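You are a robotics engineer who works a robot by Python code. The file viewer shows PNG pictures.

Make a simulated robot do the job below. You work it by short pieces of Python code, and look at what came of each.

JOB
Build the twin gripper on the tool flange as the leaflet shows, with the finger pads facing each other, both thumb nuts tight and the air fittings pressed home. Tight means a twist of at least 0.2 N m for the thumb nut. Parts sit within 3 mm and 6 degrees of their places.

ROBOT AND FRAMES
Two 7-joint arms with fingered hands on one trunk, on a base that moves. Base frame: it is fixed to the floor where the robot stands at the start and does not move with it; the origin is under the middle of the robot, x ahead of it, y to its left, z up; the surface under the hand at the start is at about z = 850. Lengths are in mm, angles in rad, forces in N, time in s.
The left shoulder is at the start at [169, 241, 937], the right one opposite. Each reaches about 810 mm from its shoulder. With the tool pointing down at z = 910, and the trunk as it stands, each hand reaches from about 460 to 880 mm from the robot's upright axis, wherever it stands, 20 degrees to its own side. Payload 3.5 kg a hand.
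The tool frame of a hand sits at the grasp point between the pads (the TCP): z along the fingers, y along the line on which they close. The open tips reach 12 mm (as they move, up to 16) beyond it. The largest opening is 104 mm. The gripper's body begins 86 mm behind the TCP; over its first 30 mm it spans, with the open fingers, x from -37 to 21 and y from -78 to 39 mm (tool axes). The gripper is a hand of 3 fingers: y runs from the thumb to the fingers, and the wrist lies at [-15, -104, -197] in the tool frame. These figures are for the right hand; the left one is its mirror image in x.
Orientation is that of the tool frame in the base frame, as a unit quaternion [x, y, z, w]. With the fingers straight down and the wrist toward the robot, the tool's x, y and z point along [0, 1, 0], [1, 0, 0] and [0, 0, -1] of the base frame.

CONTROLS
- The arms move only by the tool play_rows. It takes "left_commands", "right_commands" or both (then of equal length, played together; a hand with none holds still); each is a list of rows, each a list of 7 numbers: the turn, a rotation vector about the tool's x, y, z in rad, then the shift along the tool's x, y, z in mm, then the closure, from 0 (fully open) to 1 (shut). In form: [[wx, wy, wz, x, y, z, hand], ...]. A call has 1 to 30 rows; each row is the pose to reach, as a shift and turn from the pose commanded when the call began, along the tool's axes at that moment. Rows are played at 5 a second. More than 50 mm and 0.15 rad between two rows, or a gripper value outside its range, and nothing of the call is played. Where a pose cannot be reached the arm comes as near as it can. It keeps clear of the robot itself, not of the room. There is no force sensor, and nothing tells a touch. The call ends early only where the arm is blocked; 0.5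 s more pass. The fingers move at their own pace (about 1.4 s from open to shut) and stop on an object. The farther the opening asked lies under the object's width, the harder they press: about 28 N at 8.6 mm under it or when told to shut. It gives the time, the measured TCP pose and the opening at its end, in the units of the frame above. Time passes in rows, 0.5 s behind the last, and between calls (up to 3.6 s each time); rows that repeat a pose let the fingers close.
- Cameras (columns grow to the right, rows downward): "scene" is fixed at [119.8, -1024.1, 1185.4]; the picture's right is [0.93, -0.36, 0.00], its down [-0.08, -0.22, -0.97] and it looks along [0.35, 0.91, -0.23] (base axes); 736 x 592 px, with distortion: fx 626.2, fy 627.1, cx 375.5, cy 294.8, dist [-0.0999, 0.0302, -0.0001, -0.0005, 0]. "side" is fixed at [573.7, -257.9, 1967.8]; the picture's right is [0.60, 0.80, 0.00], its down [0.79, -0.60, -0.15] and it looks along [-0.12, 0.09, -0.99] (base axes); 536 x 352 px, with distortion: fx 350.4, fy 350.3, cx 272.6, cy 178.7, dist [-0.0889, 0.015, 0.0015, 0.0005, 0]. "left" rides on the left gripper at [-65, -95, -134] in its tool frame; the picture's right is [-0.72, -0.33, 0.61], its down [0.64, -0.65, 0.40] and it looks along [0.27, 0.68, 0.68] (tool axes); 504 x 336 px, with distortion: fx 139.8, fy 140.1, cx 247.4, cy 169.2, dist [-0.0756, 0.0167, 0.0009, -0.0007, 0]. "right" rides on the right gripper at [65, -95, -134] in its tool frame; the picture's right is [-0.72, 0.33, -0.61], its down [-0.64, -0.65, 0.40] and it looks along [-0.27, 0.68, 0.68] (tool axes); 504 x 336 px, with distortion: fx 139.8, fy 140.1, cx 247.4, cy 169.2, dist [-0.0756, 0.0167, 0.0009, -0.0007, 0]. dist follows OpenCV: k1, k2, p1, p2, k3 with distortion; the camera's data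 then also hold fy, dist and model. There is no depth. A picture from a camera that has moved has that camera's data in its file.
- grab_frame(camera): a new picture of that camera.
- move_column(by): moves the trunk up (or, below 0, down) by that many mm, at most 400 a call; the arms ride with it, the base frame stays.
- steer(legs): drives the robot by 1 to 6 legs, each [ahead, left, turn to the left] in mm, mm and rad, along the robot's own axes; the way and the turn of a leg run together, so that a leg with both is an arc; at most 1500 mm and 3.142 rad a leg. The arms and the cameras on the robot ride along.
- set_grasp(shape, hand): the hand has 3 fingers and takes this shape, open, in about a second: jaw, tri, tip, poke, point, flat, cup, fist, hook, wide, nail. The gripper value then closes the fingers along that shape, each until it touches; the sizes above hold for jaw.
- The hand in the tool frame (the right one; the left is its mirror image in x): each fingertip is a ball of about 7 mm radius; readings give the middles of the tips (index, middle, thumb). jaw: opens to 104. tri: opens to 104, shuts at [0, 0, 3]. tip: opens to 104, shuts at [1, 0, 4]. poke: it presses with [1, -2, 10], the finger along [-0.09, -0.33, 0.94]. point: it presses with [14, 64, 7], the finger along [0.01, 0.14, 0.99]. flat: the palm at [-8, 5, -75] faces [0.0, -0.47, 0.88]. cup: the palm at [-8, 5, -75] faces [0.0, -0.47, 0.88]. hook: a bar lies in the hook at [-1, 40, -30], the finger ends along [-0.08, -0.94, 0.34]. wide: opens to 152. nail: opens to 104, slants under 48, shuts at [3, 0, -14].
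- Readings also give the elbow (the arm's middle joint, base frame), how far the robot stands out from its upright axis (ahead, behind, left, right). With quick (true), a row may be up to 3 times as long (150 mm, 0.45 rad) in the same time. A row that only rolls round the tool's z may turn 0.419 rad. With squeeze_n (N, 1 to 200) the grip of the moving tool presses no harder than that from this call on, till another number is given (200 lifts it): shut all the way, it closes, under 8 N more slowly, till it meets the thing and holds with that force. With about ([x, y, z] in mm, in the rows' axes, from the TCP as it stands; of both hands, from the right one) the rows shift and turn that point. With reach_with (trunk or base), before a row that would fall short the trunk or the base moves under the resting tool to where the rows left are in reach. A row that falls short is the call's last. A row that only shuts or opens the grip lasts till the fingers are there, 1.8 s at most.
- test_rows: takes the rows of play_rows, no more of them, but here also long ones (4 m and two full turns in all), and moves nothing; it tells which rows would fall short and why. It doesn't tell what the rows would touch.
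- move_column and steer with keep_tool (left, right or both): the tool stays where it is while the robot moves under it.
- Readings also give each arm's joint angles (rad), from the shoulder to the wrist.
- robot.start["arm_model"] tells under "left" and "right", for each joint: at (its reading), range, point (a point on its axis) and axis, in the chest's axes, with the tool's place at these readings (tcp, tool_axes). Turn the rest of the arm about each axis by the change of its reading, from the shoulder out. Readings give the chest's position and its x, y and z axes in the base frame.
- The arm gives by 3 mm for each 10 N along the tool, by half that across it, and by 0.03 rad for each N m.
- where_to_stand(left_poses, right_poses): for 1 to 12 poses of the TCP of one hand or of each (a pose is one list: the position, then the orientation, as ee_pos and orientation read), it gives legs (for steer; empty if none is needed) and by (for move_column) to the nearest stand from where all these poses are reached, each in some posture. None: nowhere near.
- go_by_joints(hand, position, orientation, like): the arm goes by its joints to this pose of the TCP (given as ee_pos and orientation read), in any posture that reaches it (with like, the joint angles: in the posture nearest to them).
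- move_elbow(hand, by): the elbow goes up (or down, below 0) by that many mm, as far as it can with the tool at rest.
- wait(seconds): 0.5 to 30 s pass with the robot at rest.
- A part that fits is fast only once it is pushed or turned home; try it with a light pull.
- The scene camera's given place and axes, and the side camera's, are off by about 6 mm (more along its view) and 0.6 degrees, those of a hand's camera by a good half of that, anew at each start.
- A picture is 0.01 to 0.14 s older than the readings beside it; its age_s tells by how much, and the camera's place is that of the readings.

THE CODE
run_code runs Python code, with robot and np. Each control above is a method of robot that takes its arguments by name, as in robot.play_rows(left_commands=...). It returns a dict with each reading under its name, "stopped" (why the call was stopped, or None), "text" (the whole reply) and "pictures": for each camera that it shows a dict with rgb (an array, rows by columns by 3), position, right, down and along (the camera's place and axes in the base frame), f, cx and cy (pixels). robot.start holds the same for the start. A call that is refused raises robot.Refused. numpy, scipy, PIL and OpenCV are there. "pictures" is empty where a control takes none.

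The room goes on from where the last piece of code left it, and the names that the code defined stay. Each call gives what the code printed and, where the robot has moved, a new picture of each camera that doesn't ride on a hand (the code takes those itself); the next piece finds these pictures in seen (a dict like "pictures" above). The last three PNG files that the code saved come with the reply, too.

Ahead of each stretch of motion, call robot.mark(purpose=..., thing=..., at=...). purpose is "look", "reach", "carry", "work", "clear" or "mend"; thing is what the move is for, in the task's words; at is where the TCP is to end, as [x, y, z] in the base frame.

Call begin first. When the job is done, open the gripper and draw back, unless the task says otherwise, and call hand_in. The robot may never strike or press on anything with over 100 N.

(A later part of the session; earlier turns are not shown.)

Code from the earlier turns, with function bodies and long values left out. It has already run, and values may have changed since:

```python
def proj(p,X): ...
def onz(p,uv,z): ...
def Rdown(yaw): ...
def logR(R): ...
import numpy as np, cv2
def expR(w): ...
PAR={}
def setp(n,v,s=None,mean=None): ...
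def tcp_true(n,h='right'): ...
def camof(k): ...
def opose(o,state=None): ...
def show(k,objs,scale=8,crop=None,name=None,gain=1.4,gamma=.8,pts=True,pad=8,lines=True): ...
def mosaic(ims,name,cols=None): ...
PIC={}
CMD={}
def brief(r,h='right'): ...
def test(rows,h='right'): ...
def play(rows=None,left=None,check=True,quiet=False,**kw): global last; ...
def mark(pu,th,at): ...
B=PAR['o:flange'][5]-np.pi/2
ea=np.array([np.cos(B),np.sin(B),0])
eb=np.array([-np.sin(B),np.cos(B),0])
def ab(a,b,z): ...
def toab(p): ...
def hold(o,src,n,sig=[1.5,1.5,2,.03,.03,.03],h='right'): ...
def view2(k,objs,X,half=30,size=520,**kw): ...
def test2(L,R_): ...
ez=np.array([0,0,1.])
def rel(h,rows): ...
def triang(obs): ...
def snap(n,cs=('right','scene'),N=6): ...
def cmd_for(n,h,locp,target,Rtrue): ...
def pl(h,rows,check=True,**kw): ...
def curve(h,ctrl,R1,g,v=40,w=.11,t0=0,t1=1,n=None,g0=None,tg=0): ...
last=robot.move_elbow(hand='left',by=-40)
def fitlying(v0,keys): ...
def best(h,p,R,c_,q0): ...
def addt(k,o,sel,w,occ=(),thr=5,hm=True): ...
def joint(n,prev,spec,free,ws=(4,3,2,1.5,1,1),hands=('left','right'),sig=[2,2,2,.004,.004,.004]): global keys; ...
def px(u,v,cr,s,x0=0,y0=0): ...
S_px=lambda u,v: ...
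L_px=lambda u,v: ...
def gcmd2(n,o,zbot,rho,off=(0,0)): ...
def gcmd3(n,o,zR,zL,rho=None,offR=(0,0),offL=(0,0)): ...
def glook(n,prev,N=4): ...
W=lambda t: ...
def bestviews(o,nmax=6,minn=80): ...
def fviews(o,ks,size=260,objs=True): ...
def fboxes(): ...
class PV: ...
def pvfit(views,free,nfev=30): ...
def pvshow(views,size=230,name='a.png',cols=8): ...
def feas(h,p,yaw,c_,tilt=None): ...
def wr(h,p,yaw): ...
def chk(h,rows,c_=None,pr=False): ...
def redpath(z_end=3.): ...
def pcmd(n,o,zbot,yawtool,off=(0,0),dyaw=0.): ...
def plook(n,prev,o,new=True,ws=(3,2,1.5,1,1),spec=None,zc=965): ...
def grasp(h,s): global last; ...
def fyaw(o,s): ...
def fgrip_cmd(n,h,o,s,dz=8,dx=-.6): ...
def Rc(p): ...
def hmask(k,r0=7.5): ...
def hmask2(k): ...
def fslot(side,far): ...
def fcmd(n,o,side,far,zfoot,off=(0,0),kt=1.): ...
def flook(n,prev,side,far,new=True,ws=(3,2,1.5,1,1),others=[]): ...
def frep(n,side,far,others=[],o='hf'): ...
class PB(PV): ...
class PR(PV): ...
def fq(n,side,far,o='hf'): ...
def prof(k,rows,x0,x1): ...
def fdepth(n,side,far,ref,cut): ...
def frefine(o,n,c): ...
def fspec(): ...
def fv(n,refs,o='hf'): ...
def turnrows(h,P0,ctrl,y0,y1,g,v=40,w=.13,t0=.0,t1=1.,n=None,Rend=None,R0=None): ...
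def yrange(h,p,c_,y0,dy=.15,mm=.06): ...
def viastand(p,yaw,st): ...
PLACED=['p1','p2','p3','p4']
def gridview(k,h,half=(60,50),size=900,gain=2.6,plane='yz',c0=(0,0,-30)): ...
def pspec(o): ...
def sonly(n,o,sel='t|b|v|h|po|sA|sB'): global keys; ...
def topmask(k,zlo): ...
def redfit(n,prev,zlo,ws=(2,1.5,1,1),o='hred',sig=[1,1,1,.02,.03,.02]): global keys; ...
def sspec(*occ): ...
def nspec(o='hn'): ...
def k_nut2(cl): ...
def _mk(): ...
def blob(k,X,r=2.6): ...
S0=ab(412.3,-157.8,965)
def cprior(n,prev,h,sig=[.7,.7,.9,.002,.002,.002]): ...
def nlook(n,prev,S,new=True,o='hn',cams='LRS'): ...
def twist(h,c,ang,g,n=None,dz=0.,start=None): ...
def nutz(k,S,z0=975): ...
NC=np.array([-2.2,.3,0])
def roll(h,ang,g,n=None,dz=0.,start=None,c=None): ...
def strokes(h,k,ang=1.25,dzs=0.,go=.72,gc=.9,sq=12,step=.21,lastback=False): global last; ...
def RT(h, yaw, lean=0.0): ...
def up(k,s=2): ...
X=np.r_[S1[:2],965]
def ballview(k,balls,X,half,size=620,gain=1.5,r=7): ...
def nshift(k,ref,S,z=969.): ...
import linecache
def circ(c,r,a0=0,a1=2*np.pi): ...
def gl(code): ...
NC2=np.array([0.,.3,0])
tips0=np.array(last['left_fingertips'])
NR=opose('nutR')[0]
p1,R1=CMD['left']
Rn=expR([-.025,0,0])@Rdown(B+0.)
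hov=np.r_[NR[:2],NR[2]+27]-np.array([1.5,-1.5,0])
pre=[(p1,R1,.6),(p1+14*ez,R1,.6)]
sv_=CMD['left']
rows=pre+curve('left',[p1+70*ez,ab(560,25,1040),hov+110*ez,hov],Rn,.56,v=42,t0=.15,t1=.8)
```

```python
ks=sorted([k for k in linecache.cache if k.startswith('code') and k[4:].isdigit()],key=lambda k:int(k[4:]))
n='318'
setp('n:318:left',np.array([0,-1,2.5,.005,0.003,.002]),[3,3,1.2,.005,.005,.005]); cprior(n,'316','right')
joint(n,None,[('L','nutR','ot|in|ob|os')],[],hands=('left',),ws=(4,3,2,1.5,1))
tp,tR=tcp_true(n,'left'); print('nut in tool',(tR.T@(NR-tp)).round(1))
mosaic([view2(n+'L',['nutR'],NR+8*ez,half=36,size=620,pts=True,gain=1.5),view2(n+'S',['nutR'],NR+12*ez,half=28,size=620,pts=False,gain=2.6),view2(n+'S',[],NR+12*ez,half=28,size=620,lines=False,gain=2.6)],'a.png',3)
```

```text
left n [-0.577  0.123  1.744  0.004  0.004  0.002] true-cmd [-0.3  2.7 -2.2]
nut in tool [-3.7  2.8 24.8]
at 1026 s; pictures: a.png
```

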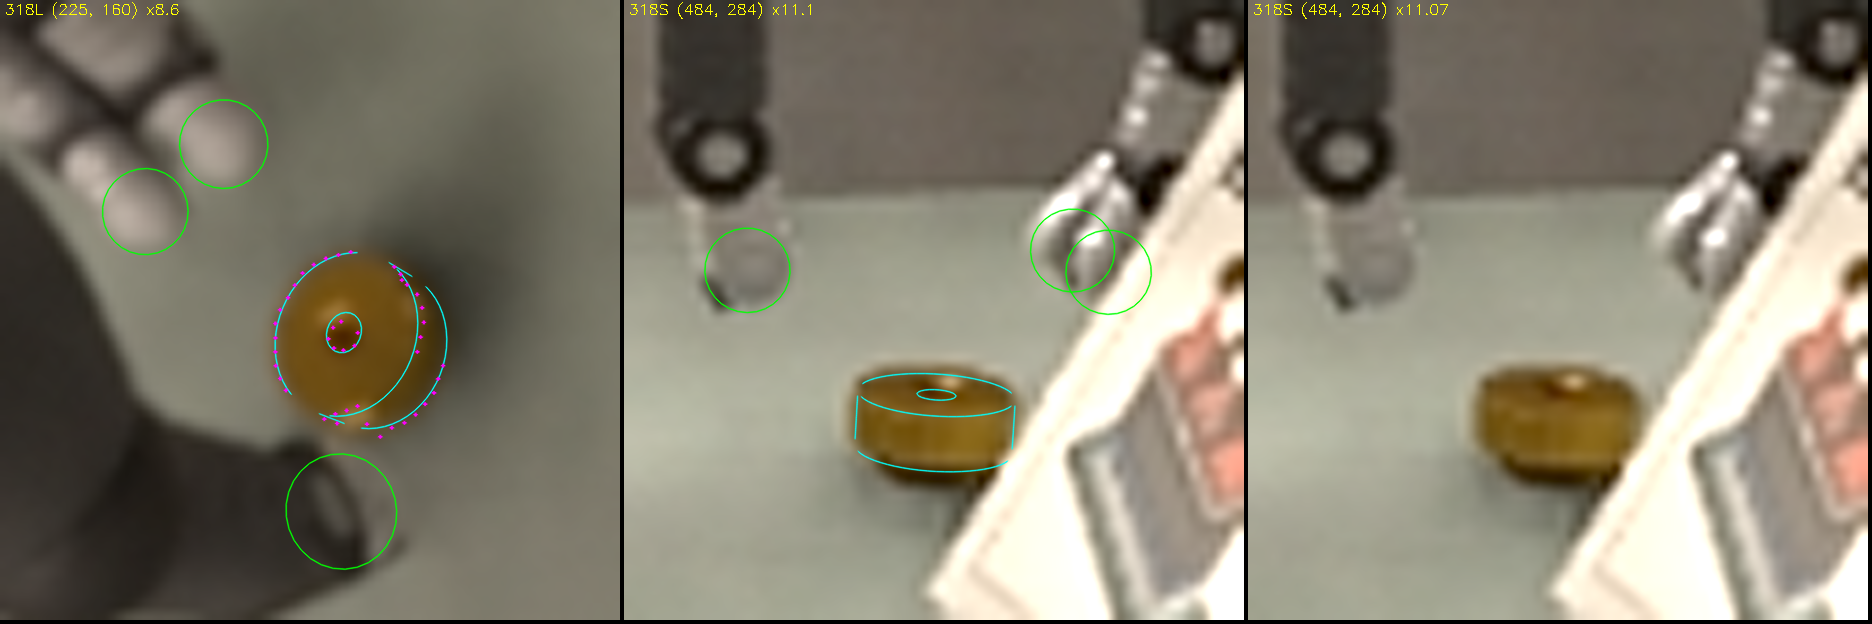

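```python
pq,Rq=cmd_for(n,'left',[-.5,-.5,3.5],NR-3.8*ez,Rdown(B+0.)); p_=CMD['left'][0]; print(pq-p_,logR(Rq@CMD['left'][1].T))
rows=[(np.r_[pq[:2],p_[2]-7],Rq,.56),(pq+8*ez,Rq,.58),(pq+1.5*ez,Rq,.58),(pq,Rq,.58),(pq,Rq,.9)]
mark('reach','thumb nut',pq); pl('left',rows,squeeze_n=12)
snap('319',('left','scene'),N=8); n='319'
cprior(n,'318','left'); cprior(n,'318','right')
setp('o:nutR',PAR['o:nutR'],[2,2,.3,.02,.02,1e-4])
joint(n,None,[('L','nutR','ot|in|ob|os')],['nutR'],hands=('left',),ws=(2,1.5,1))
tp,tR=tcp_true(n,'left'); print('nut in tool',(tR.T@(opose('nutR')[0]-tp)).round(1),PAR['o:nutR'])
mosaic([view2(n+'L',['nutR'],NR,half=30,size=620,pts=True,gain=1.8),view2(n+'S',['nutR'],NR+5*ez,half=24,size=620,pts=False,gain=2.6),view2(n+'S',[],NR+5*ez,half=24,size=620,lines=False,gain=2.6)],'a.png',3)
```

```text
[  2.43   -3.824 -25.115] [ 0.    -0.007 -0.003]
t=1029.0 stop=None pos=[760.3 -83.2 865.8] yaw=-0.213 tilt=[0.004 0.001] gap=18.8 tips=[[-8.5, 16.9, 4.3], [8.7, 17.7, 4.0], [-0.6, -17.0, 2.9]]
  q=[1.609, 0.01, -1.934, 0.469, 1.58, -0.691, 0.433] elbow=[409.1, 58.1, 1128.6] chest=[78.3, -142.0, 1176.2] base=[22.2, -138.2, -0.054]
  read-cmd=[ 0.8  2.3 -3.3] rot=[0.026 0.002 0.005]
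  TEXT: left joints allow a turn about the tool's z of: [0.0, -0.349]
left n [-1.305  0.367  0.471 -0.002  0.006 -0.003] true-cmd [-0.5  2.9 -2.4]
nut in tool [-1.4  1.4 -0.5] [760.053 -84.395 867.225   0.001   0.002   0.   ]
at 1029 s; pictures: scene, side, a.png
```

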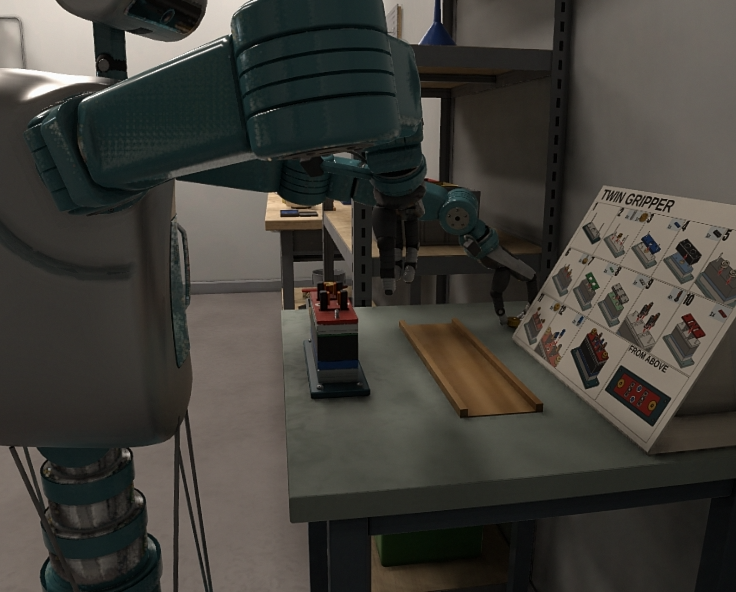

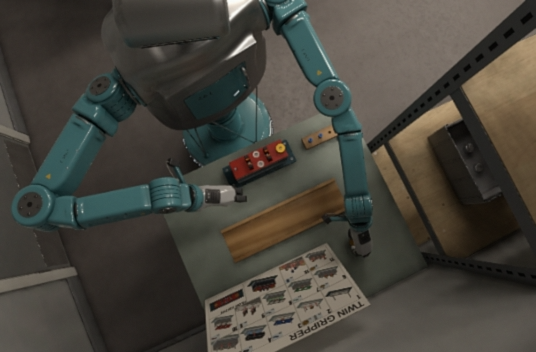

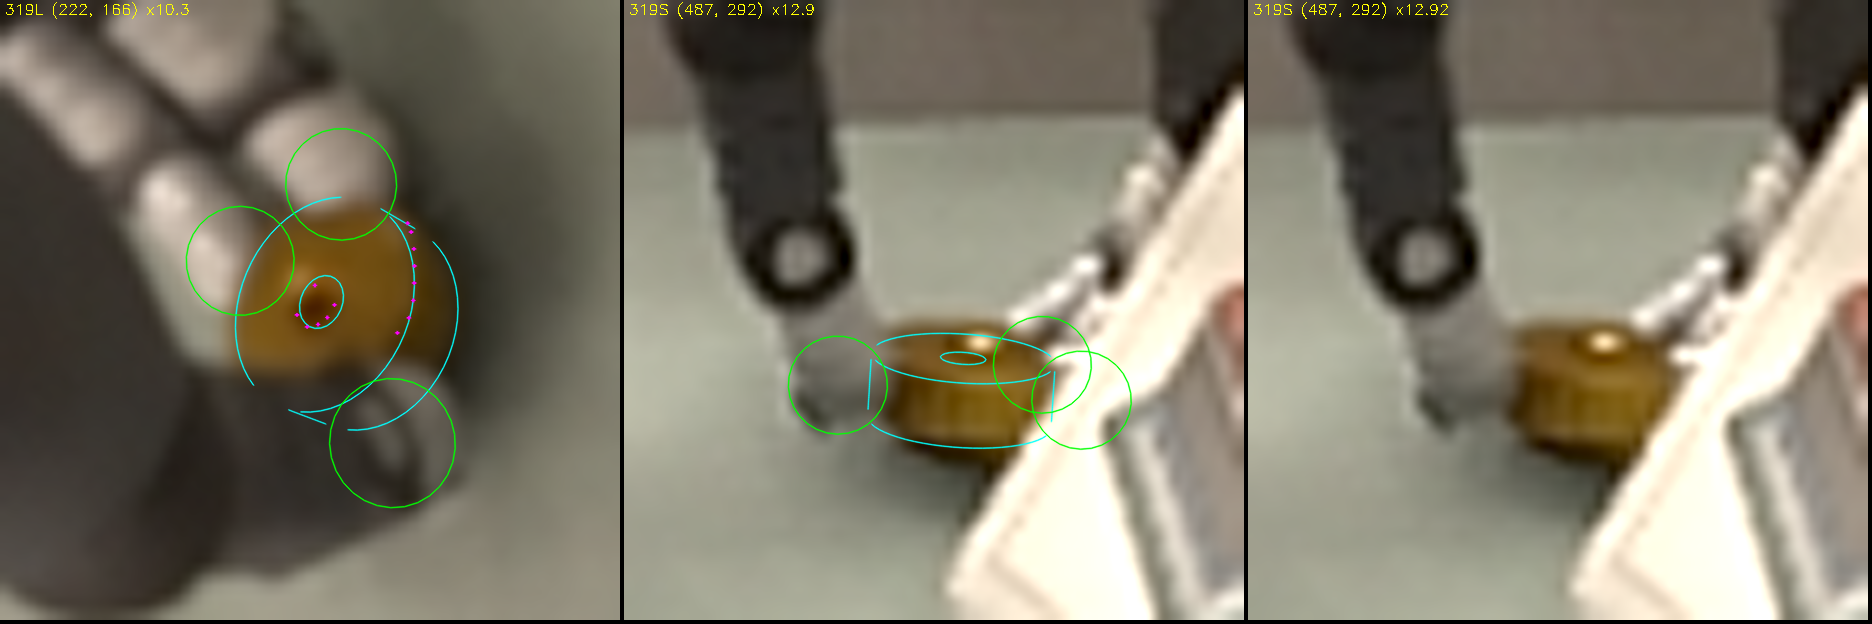

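```python
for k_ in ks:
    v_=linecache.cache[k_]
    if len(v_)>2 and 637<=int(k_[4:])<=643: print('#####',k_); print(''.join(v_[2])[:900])
hold('hn','nutR','319',h='left'); PAR['o:hn'][3:5]=0
p_,R_=CMD['left']; pq=S0+(10+14.3)*ez+np.array([-1.5,2,-1.]); Rq=expR([-.028,0,0])@Rdown(B+.45)
r1=[(p_+5*ez,R_,.9)]
r2=turnrows('left',r1[-1][0],[p_+110*ez-25*ea,ab(560,-60,1030),pq+30*ez+15*ea,pq],B+0,B+.45,.9,v=36,R0=R_,Rend=Rq,t0=.4)
rowsL=r1+r2; chk('left',rowsL)
pr_,Rr_=CMD['right']; PRW=ab(492,-335,1015)
rowsR=curve('right',[PRW],Rr_,.5,n=7); rowsR+= [rowsR[-1]]*(len(rowsL)-7); chk('right',rowsR[:7])
print(test2(rowsL,rowsR))
print(test(rowsL+twist('left',NC,-1.1,.9,start=rowsL[-1][:2],dz=-20),'left'))
```

```text
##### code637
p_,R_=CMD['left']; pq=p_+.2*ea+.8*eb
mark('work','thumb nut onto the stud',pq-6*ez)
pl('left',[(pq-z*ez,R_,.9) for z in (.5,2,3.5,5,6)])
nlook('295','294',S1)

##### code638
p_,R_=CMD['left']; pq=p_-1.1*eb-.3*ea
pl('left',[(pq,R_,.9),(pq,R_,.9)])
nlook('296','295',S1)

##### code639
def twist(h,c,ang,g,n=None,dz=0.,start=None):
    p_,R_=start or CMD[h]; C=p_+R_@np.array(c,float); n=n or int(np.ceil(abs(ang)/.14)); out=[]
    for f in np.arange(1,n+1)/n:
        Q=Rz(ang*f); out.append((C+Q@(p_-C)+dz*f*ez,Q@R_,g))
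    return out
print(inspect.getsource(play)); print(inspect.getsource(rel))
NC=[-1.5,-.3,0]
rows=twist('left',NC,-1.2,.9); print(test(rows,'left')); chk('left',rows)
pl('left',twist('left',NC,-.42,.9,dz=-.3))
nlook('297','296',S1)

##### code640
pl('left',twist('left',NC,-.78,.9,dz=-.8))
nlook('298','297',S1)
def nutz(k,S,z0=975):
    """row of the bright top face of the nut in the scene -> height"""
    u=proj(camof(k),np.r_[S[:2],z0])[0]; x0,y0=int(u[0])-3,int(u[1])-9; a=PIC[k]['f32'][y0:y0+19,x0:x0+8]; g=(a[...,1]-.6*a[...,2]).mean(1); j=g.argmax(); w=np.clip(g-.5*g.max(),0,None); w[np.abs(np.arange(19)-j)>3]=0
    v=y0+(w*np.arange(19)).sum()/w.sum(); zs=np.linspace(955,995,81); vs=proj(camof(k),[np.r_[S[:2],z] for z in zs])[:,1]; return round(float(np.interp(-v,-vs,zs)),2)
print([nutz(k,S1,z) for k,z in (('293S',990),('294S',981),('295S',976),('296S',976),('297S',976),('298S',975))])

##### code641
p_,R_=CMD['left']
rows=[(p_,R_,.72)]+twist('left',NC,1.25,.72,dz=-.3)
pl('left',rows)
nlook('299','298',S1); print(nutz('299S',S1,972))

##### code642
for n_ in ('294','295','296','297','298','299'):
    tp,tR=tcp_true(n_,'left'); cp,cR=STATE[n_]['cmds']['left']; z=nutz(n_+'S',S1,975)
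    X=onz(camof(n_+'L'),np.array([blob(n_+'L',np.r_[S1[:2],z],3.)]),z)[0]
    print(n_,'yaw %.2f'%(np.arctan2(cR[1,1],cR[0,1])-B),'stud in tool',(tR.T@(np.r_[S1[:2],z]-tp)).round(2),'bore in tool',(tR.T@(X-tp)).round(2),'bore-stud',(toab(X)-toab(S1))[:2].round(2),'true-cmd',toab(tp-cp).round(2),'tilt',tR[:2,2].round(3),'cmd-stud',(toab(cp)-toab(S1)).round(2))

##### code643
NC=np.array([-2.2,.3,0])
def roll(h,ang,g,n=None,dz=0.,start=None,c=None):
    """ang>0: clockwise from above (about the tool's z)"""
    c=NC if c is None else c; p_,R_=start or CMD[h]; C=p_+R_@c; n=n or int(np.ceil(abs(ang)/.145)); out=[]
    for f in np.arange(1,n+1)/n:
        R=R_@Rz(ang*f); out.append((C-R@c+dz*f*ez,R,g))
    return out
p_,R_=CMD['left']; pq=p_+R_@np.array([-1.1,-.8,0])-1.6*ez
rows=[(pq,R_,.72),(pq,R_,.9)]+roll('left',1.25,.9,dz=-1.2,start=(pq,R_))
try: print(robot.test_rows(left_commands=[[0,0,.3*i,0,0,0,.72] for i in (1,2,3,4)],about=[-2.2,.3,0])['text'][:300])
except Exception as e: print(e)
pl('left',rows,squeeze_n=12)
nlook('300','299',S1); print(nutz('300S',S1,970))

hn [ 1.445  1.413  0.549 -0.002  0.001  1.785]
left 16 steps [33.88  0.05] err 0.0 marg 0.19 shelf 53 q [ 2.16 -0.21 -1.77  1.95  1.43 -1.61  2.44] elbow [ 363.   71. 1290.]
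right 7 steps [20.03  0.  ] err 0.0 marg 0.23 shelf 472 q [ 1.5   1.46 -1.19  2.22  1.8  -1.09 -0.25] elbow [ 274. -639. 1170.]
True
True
at 1029 s; pictures: scene, side
```

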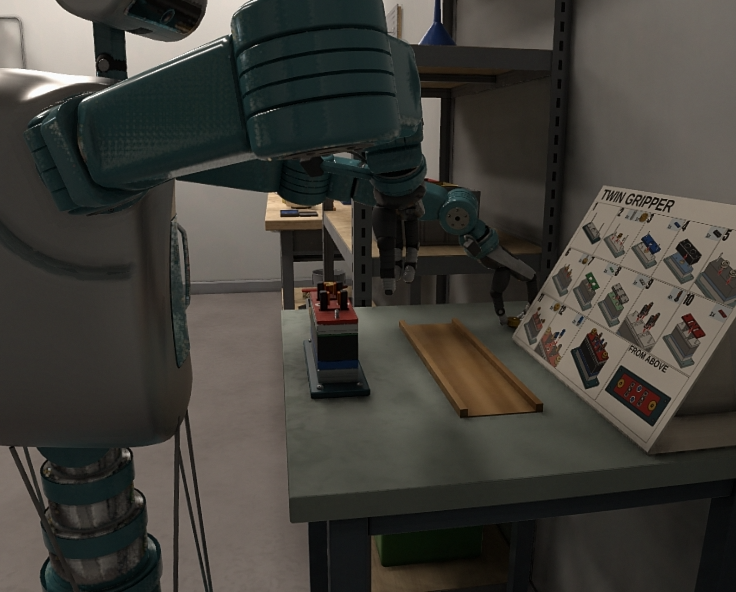

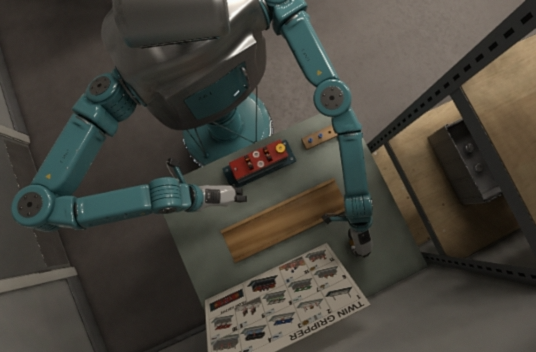

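```python
mark('carry','thumb nut onto the stud',pq)
play(rowsR,left=rowsL,check=False,quiet=True); brief(last,'left'); brief(last)
snap('320',('left','right','scene'),N=8); n='320'
setp('n:320:left',np.array([0,-1,2.5,.005,.005,.002]),[3,3,2,.008,.008,.005]); cprior(n,'316','right',[2,2,2,.004,.004,.004])
def nspec(o='hn'):
    oc=[o]+PLACED+['nl']*(o!='nl')
    return [('R','red','t|po',*oc),('R','flange','Bt|Bb','grey','black','red',*oc),('R','holder','t',o),('L','red','t|po',*oc),('L','flange','Bt|Bb','grey','black','red',*oc),('L','holder','t')]
print(PAR['o:nl']); PAR['o:nl'][2]=966.3
joint(n,None,nspec(),[],ws=(4,3,2,1.5,1))
print(toab(opose('hn',n)[0])-toab(S0))
mosaic([show(n+'L',['hn','red','flange','holder'],2,crop=(120,30,504,336),pts=False),view2(n+'R',['hn','flange','red'],S0+15*ez,half=26,size=550,pts=False,gain=1.4),view2(n+'S',['hn','flange'],S0+15*ez,half=26,size=550,pts=False,gain=2.2)],'a.png')
```

```text
t=1032.7 stop=None pos=[ 371.4 -243.3  983.2] yaw=0.241 tilt=[-0.002 -0.009] gap=21.0 tips=[[-7.8, 17.3, 4.2], [9.2, 17.1, 2.6], [-0.6, -17.0, 2.9]]
  q=[1.976, -0.209, -1.691, 1.913, 1.307, -1.799, 2.386] elbow=[389.3, -8.5, 1246.0] chest=[80.1, -142.9, 1178.4] base=[22.2, -138.2, -0.054]
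  read-cmd=[ 3.6 -3.4 -5.1] rot=[0.019 0.002 0.005]
  TEXT: left joints allow a turn about the tool's z of: [4.363, -0.873] | right joints allow a turn about the tool's z of: [0.698, -3.142]
t=1032.7 stop=None pos=[ 406.8 -429.1 1012.2] yaw=0.919 tilt=[0.003 0.008] gap=51.6 tips=[[8.2, 32.3, 4.1], [-9.0, 33.2, 4.2], [0.3, -33.7, 2.5]]
  q=[2.056, 1.477, -1.791, 2.241, 1.819, -1.002, -0.248] elbow=[126.9, -684.9, 1188.5] chest=[80.1, -142.9, 1178.4] base=[22.2, -138.2, -0.054]
  read-cmd=[-2.7  2.9 -2.8] rot=[ 0.008 -0.003 -0.017]
  TEXT: left joints allow a turn about the tool's z of: [4.363, -0.873] | right joints allow a turn about the tool's z of: [0.698, -3.142]
[400.11  -99.409 970.1     0.      0.      0.   ]
left n [-0.523  0.756  2.702 -0.004  0.006  0.004] true-cmd [ 2.2 -2.8 -1.9]
right n [ 1.795  1.838  4.935 -0.025  0.012 -0.001] true-cmd [-1.2  3.3  2.4]
[ 2.8 -1.3 22. ]
at 1033 s; pictures: scene, side, a.png
```

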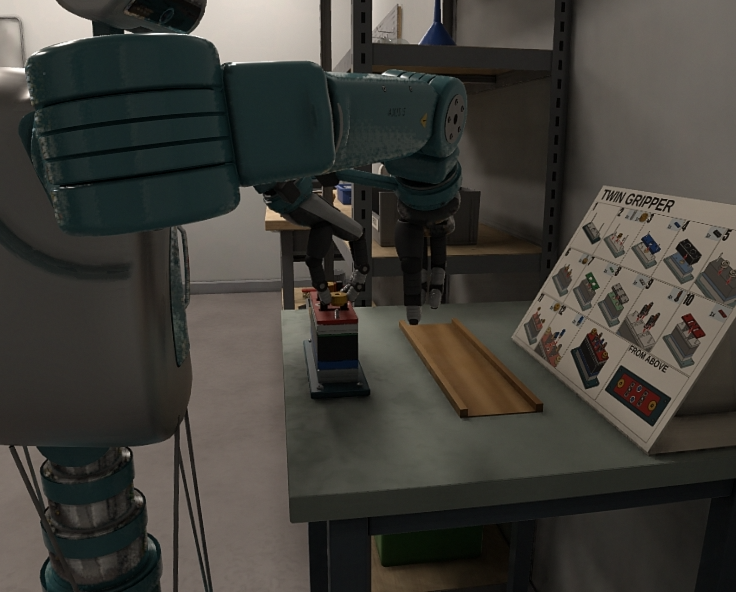

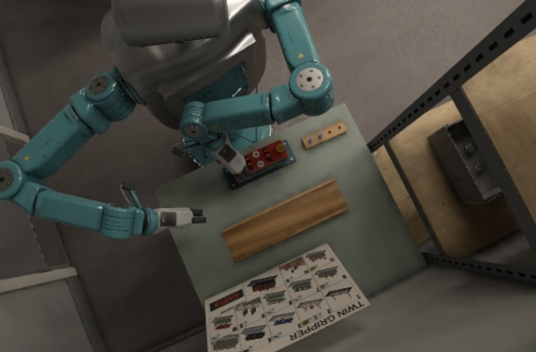

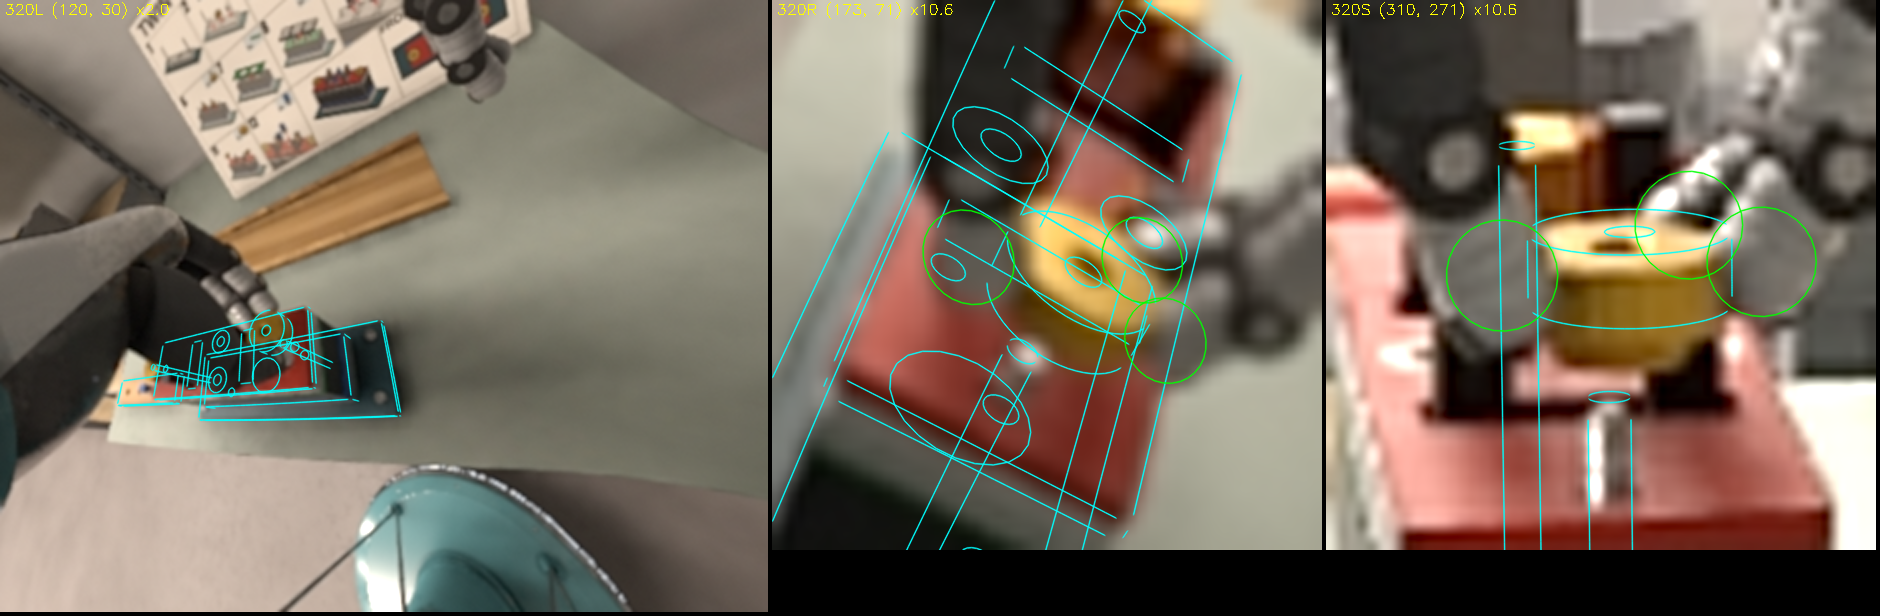

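```python
Xn=opose('hn','320')[0]-1.5*ez-1.5*ea
ob=[('320'+c,blob('320'+c,Xn,r)) for c,r in (('L',2.8),('R',2.),('S',3.))]
for s in ([0,1,2],[0,2],[0,1],[1,2]): print('  bore',s,(toab(triang([ob[i] for i in s]))-toab(S0)).round(2))
print(ob)
for z in (984,985,986,987): print(z,[(toab(onz(camof(k),np.array([u]),z)[0])-toab(S0)).round(1) for k,u in ob])
mosaic([view2('320'+c,[],Xn-8*ez,half=hh,size=620,lines=False,gain=g) for c,hh,g in (('L',26,2.),('R',16,1.2),('S',20,1.7))],'a.png',3)
```

```text
bore [0, 1, 2] [ 2.8  2.4 19.8]
  bore [0, 2] [ 1.9  1.6 19.8]
  bore [0, 1] [ 3.4  1.8 20.7]
  bore [1, 2] [ 3.   6.1 18.3]
[('320L', array([251.504, 195.54 ])), ('320R', array([202.773,  95.84 ])), ('320S', array([336.769, 293.774]))]
984 [array([ 3.3,  2.5, 19. ]), array([ 4.3,  5.1, 19. ]), array([ 1.3,  3.4, 19. ])]
985 [array([ 2.9,  1.8, 20. ]), array([ 4.2,  3.7, 20. ]), array([ 0.9, -0.7, 20. ])]
986 [array([ 2.4,  1. , 21. ]), array([ 4. ,  2.3, 21. ]), array([ 0.5, -4.8, 21. ])]
987 [array([ 2. ,  0.3, 22. ]), array([ 3.9,  0.9, 22. ]), array([ 0.1, -8.8, 22. ])]
at 1033 s; pictures: a.png
```

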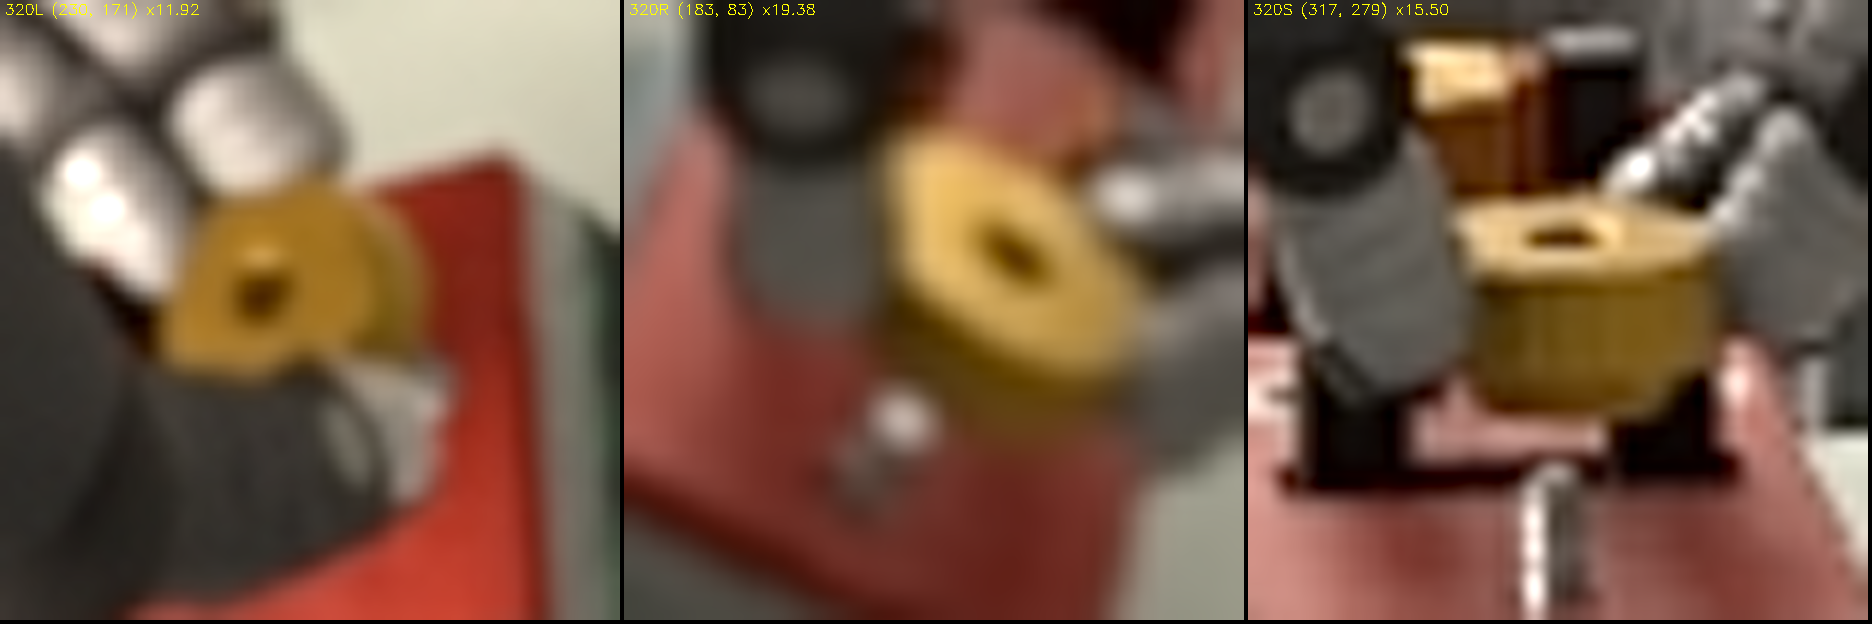

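```python
def bright(k,X,r=2.2):
    u=proj(camof(k),X)[0]; im=PIC[k]['f32'][...,1:].mean(2)
    for it in range(6):
        x0,y0=int(u[0])-5,int(u[1])-5; a=im[y0:y0+12,x0:x0+12]; vv,uu=np.mgrid[y0:y0+12,x0:x0+12]; d=np.hypot(uu-u[0],vv-u[1])
        bg=np.percentile(a[(d>r)&(d<r+1.6)],75); w=np.clip(a-bg,0,None)*np.clip(r+.5-d,0,1); u=np.array([(w*uu).sum(),(w*vv).sum()])/w.sum()
    return u
us=bright('320R',S0); print('stud in R',us,proj(camof('320R'),S0)[0],[(toab(onz(camof('320R'),np.array([us]),z)[0])-toab(S0)).round(1) for z in (963,964,965)])
p_,R_=CMD['left']; tp,tR=tcp_true('320','left'); print(tR[:,2]); Rq=expR(np.cross(tR[:,2],-ez))@R_
pq=p_-1.6*ea-1.4*eb-4.3*ez
mark('carry','thumb nut onto the stud',pq-12*ez)
pl('left',[(pq+2*ez,Rq,.9),(pq,Rq,.9)])
snap('321',('left','right','scene'),N=8); n='321'
for h in ('left','right'): cprior(n,'320',h)
joint(n,None,nspec(),[],ws=(2,1.5,1))
Xn=S0+15.5*ez
ob=[(n+c,blob(n+c,Xn,r)) for c,r in (('L',2.8),('R',2.),('S',3.))]
for z in (980,981,982): print(z,[(toab(onz(camof(k),np.array([u]),z)[0])-toab(S0)).round(1) for k,u in ob])
mosaic([view2(n+c,[],Xn-8*ez,half=hh,size=620,lines=False,gain=g) for c,hh,g in (('L',26,2.),('R',16,1.2),('S',20,1.7))],'a.png',3)
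```

```text
stud in R [196.873 104.27 ] [196.163 103.692] [array([ 1.7,  2. , -2. ]), array([ 1.6,  0.7, -1. ]), array([ 1.5, -0.5,  0. ])]
[-0.006 -0.011 -1.   ]
t=1033.4 stop=None pos=[ 367.4 -243.6  979. ] yaw=0.244 tilt=[-0.     0.003] gap=21.0 tips=[[-7.8, 17.3, 4.2], [9.2, 17.1, 2.6], [-0.6, -17.0, 2.9]]
  q=[1.967, -0.22, -1.705, 1.908, 1.304, -1.798, 2.391] elbow=[385.4, -9.7, 1242.0] chest=[77.8, -142.0, 1178.6] base=[22.2, -138.2, -0.054]
  read-cmd=[ 1.5 -2.7 -5. ] rot=[0.02  0.007 0.008]
  TEXT: left joints allow a turn about the tool's z of: [4.363, -0.873]
left n [ 0.373  0.125  4.331 -0.002  0.003  0.001] true-cmd [ 1.3 -2.3 -0.9]
right n [ 2.604  3.047  6.174 -0.027  0.014 -0.002] true-cmd [-0.8  4.7  3.7]
980 [array([ 1.,  2., 15.]), array([ 2.5,  5.2, 15. ]), array([-0.6,  5.9, 15. ])]
981 [array([ 0.6,  1.2, 16. ]), array([ 2.3,  3.9, 16. ]), array([-1. ,  1.9, 16. ])]
982 [array([ 0.2,  0.5, 17. ]), array([ 2.2,  2.5, 17. ]), array([-1.3, -2.1, 17. ])]
at 1033 s; pictures: scene, side, a.png
```

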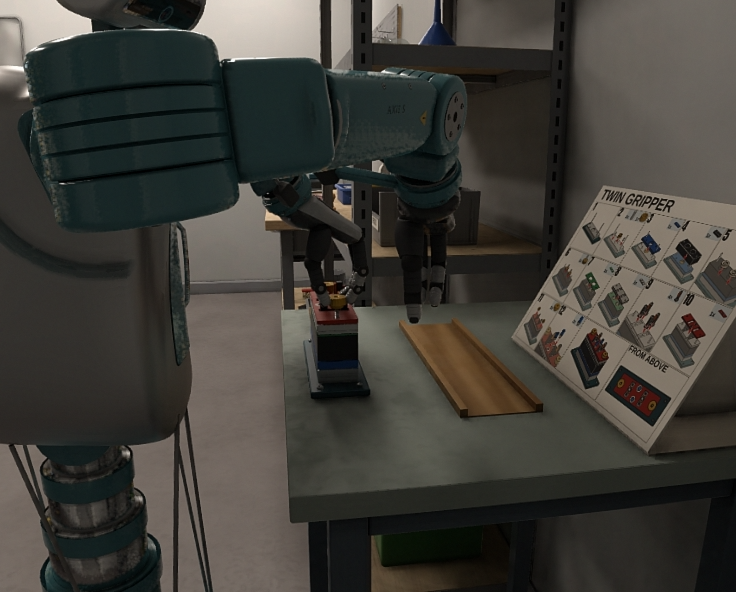

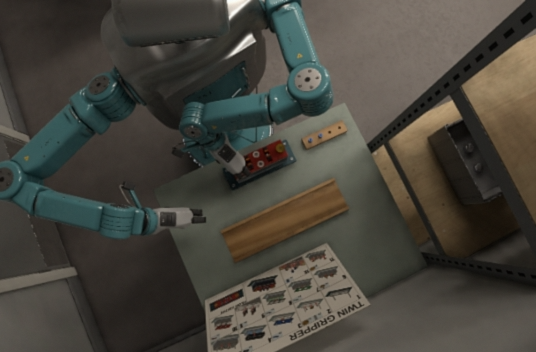

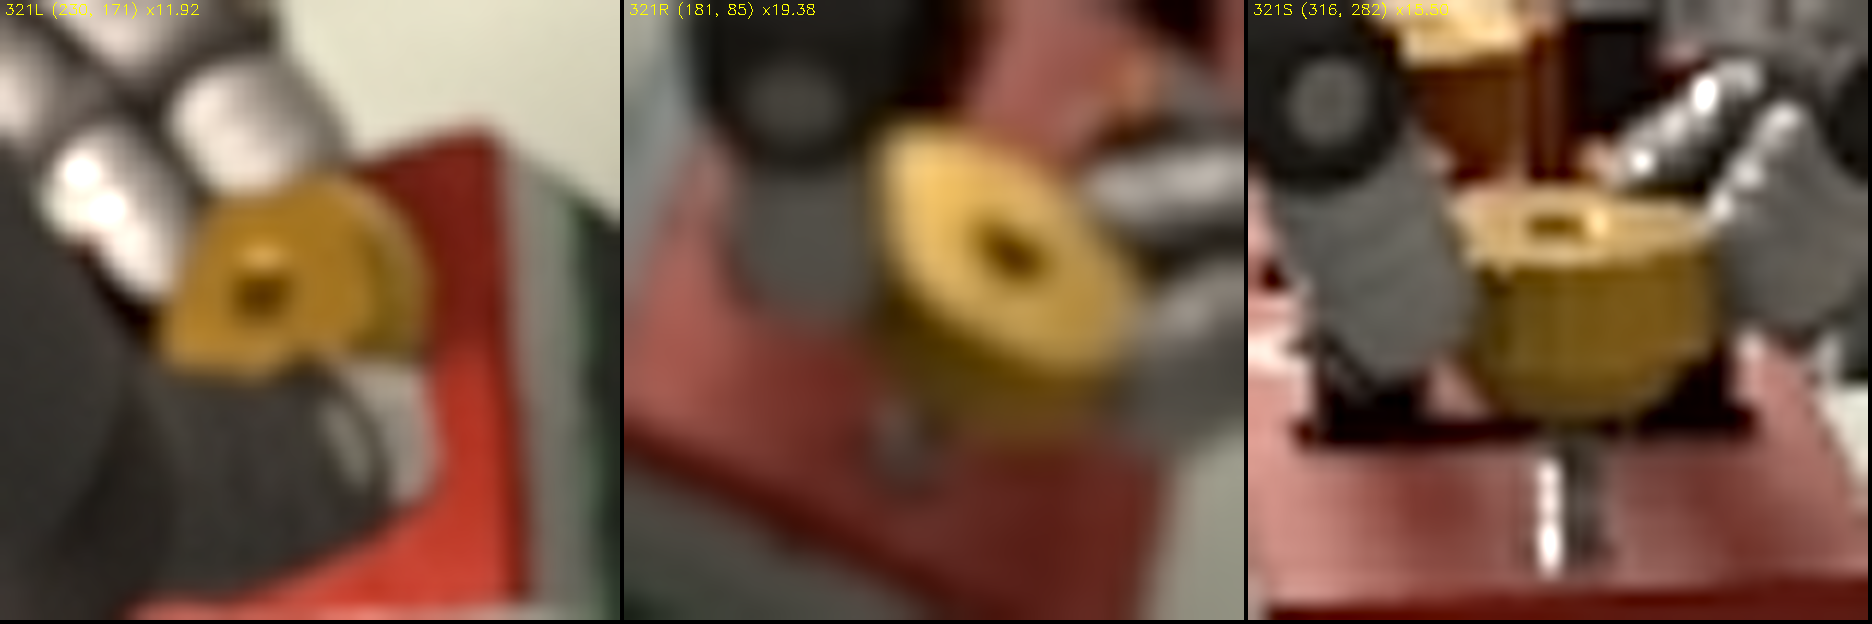

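```python
p_,R_=CMD['left']; pq=p_-1.3*eb
mark('work','thumb nut onto the stud',pq-6*ez)
pl('left',[(pq-z*ez,R_,.9) for z in (.7,2.2,3.8,5.4,6.5)])
def nl2(n,prev,z0):
    snap(n,('left','right','scene'),N=8)
    for h in ('left','right'): cprior(n,prev,h)
    joint(n,None,nspec(),[],ws=(2,1.5,1))
    Xn=np.r_[S0[:2],z0]
    ob=[(n+c,blob(n+c,Xn,r)) for c,r in (('L',2.8),('R',2.),('S',3.))]; print(ob[0])
    for z in (z0-1,z0,z0+1): print(z,[(toab(onz(camof(k),np.array([u]),z)[0])-toab(S0)).round(1) for k,u in ob])
    mosaic([view2(n+c,[],Xn-8*ez,half=hh,size=620,lines=False,gain=g) for c,hh,g in (('L',26,2.),('R',16,1.2),('S',20,1.7))],'a.png',3)
nl2('322','321',975)
```

```text
t=1034.9 stop=None pos=[ 367.6 -244.8  971.6] yaw=0.244 tilt=[-0.005  0.004] gap=21.0 tips=[[-7.8, 17.3, 4.2], [9.2, 17.1, 2.6], [-0.6, -17.0, 2.9]]
  q=[1.897, -0.218, -1.691, 1.904, 1.248, -1.845, 2.379] elbow=[391.1, -12.2, 1224.3] chest=[79.8, -143.4, 1179.6] base=[22.2, -138.2, -0.054]
  read-cmd=[ 2.  -2.6 -5.9] rot=[0.021 0.011 0.008]
  TEXT: left joints allow a turn about the tool's z of: [4.189, -0.873]
left n [-0.213 -0.361  5.237 -0.001  0.004 -0.   ] true-cmd [ 1.6 -2.2 -0.3]
right n [ 2.564  3.274  6.782 -0.027  0.014 -0.001] true-cmd [-0.6  5.1  3.9]
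('322L', array([251.429, 195.641]))
974 [array([1.1, 1. , 9. ]), array([2.2, 4.4, 9. ]), array([-0.2,  1.6,  9. ])]
975 [array([ 0.7,  0.2, 10. ]), array([ 2.1,  3.1, 10. ]), array([-0.6, -2.3, 10. ])]
976 [array([ 0.3, -0.5, 11. ]), array([ 1.9,  1.8, 11. ]), array([-0.9, -6.2, 11. ])]
at 1035 s; pictures: scene, side, a.png
```

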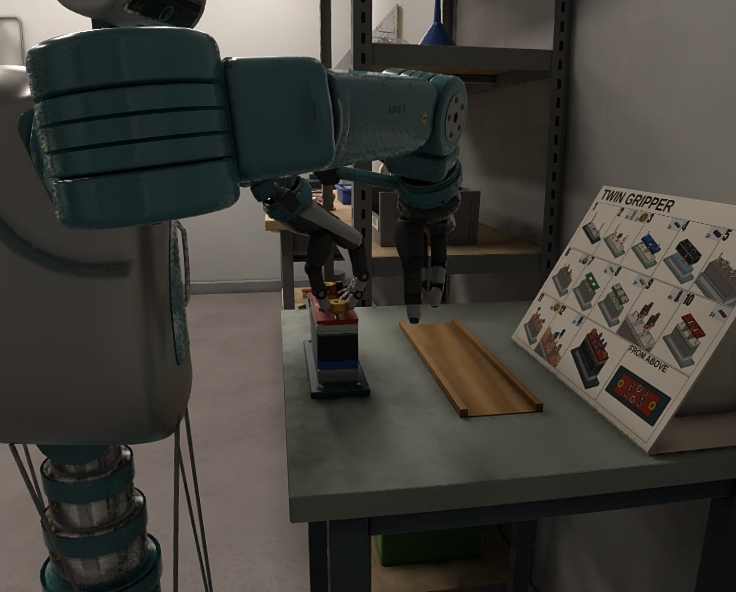

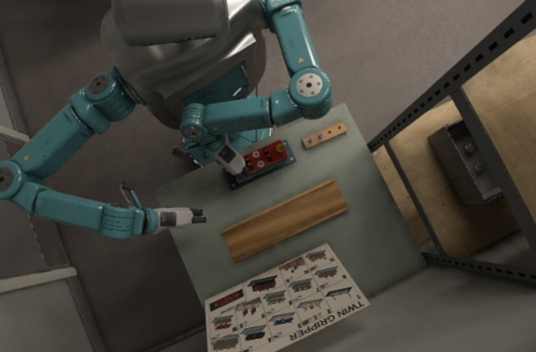

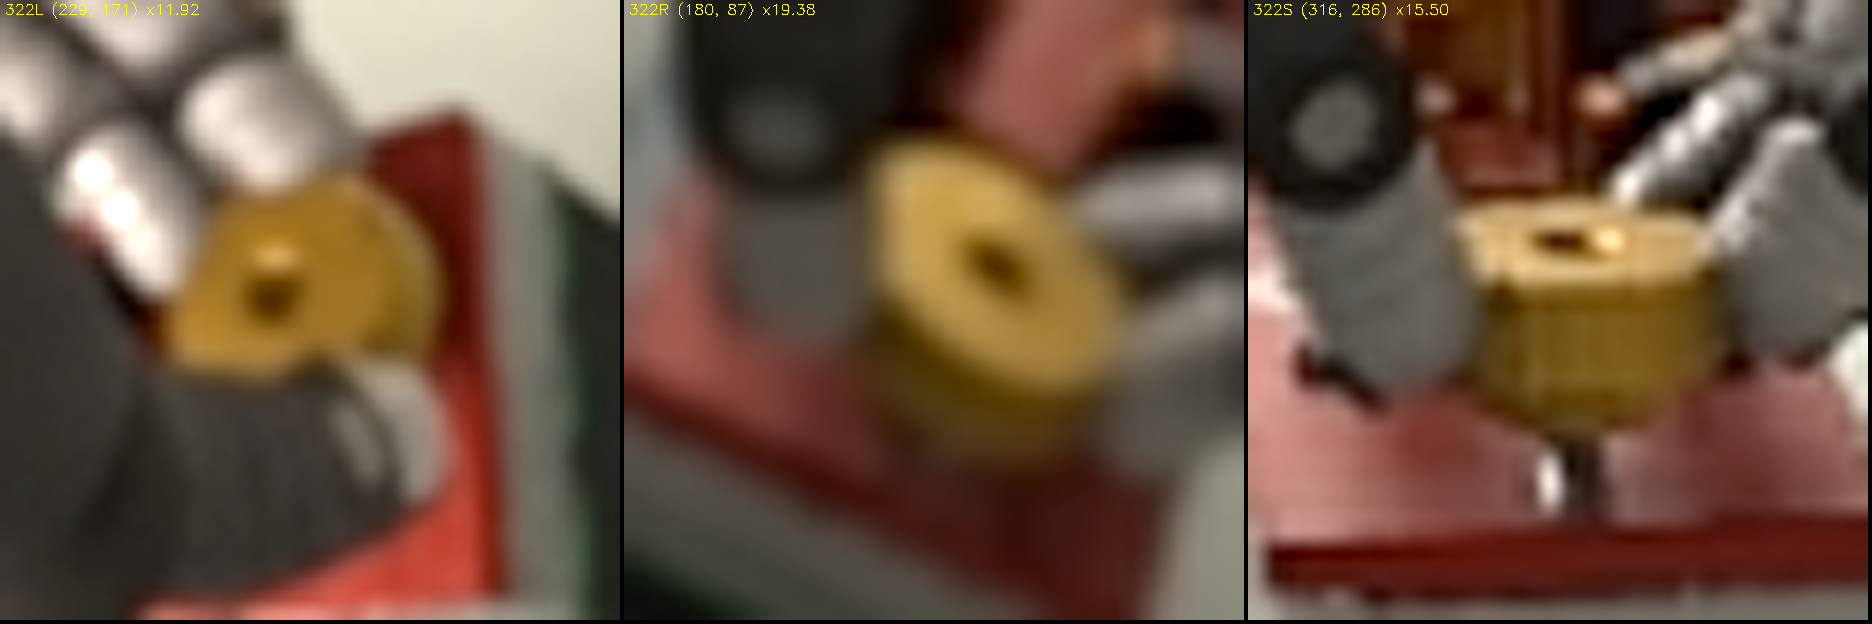

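```python
tp,tR=tcp_true('322','left'); c_=tR.T@(np.r_[S0[:2],974.4]-tp); print('stud in tool',c_.round(2))
NC3=np.array([c_[0],c_[1],0])
p_,R_=CMD['left']; pq=p_-3.0*ez-.3*ea
rows=[(p_-1.5*ez,R_,.9),(pq,R_,.9)]+roll('left',1.05,.9,dz=-1.0,start=(pq,R_),c=NC3)
mark('work','thumb nut',rows[-1][0]); pl('left',rows)
nl2('323','322',971)
```

```text
stud in tool [1.9  2.62 2.81]
t=1037.2 stop=None pos=[ 367.8 -241.4  969.1] yaw=-0.806 tilt=[0.01  0.002] gap=20.2 tips=[[-9.0, 17.3, 4.2], [9.7, 18.7, 2.6], [0.1, -15.6, 3.0]]
  q=[1.819, 0.154, -1.672, 2.189, 0.951, -1.299, 1.403] elbow=[411.7, 100.8, 1199.2] chest=[80.2, -142.0, 1176.2] base=[22.2, -138.2, -0.054]
  read-cmd=[ 3.5 -2.3 -4.3] rot=[ 0.019 -0.004  0.008]
  TEXT: left joints allow a turn about the tool's z of: [3.316, -1.92]
left n [ 1.912 -0.4    2.251  0.001  0.026  0.001] true-cmd [ 4.9 -2.8 -2.5]
right n [ 2.628  3.793  6.893 -0.03   0.014 -0.002] true-cmd [-0.5  5.7  4.4]
('323L', array([251.341, 195.319]))
970 [array([ 2.9, -0.7,  5. ]), array([1.8, 4.1, 5. ]), array([-0.3,  1.1,  5. ])]
971 [array([ 2. , -0.7,  6. ]), array([1.7, 2.8, 6. ]), array([-0.7, -2.7,  6. ])]
972 [array([ 1.2, -0.7,  7. ]), array([1.6, 1.6, 7. ]), array([-1. , -6.5,  7. ])]
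at 1037 s; pictures: scene, side, a.png
```

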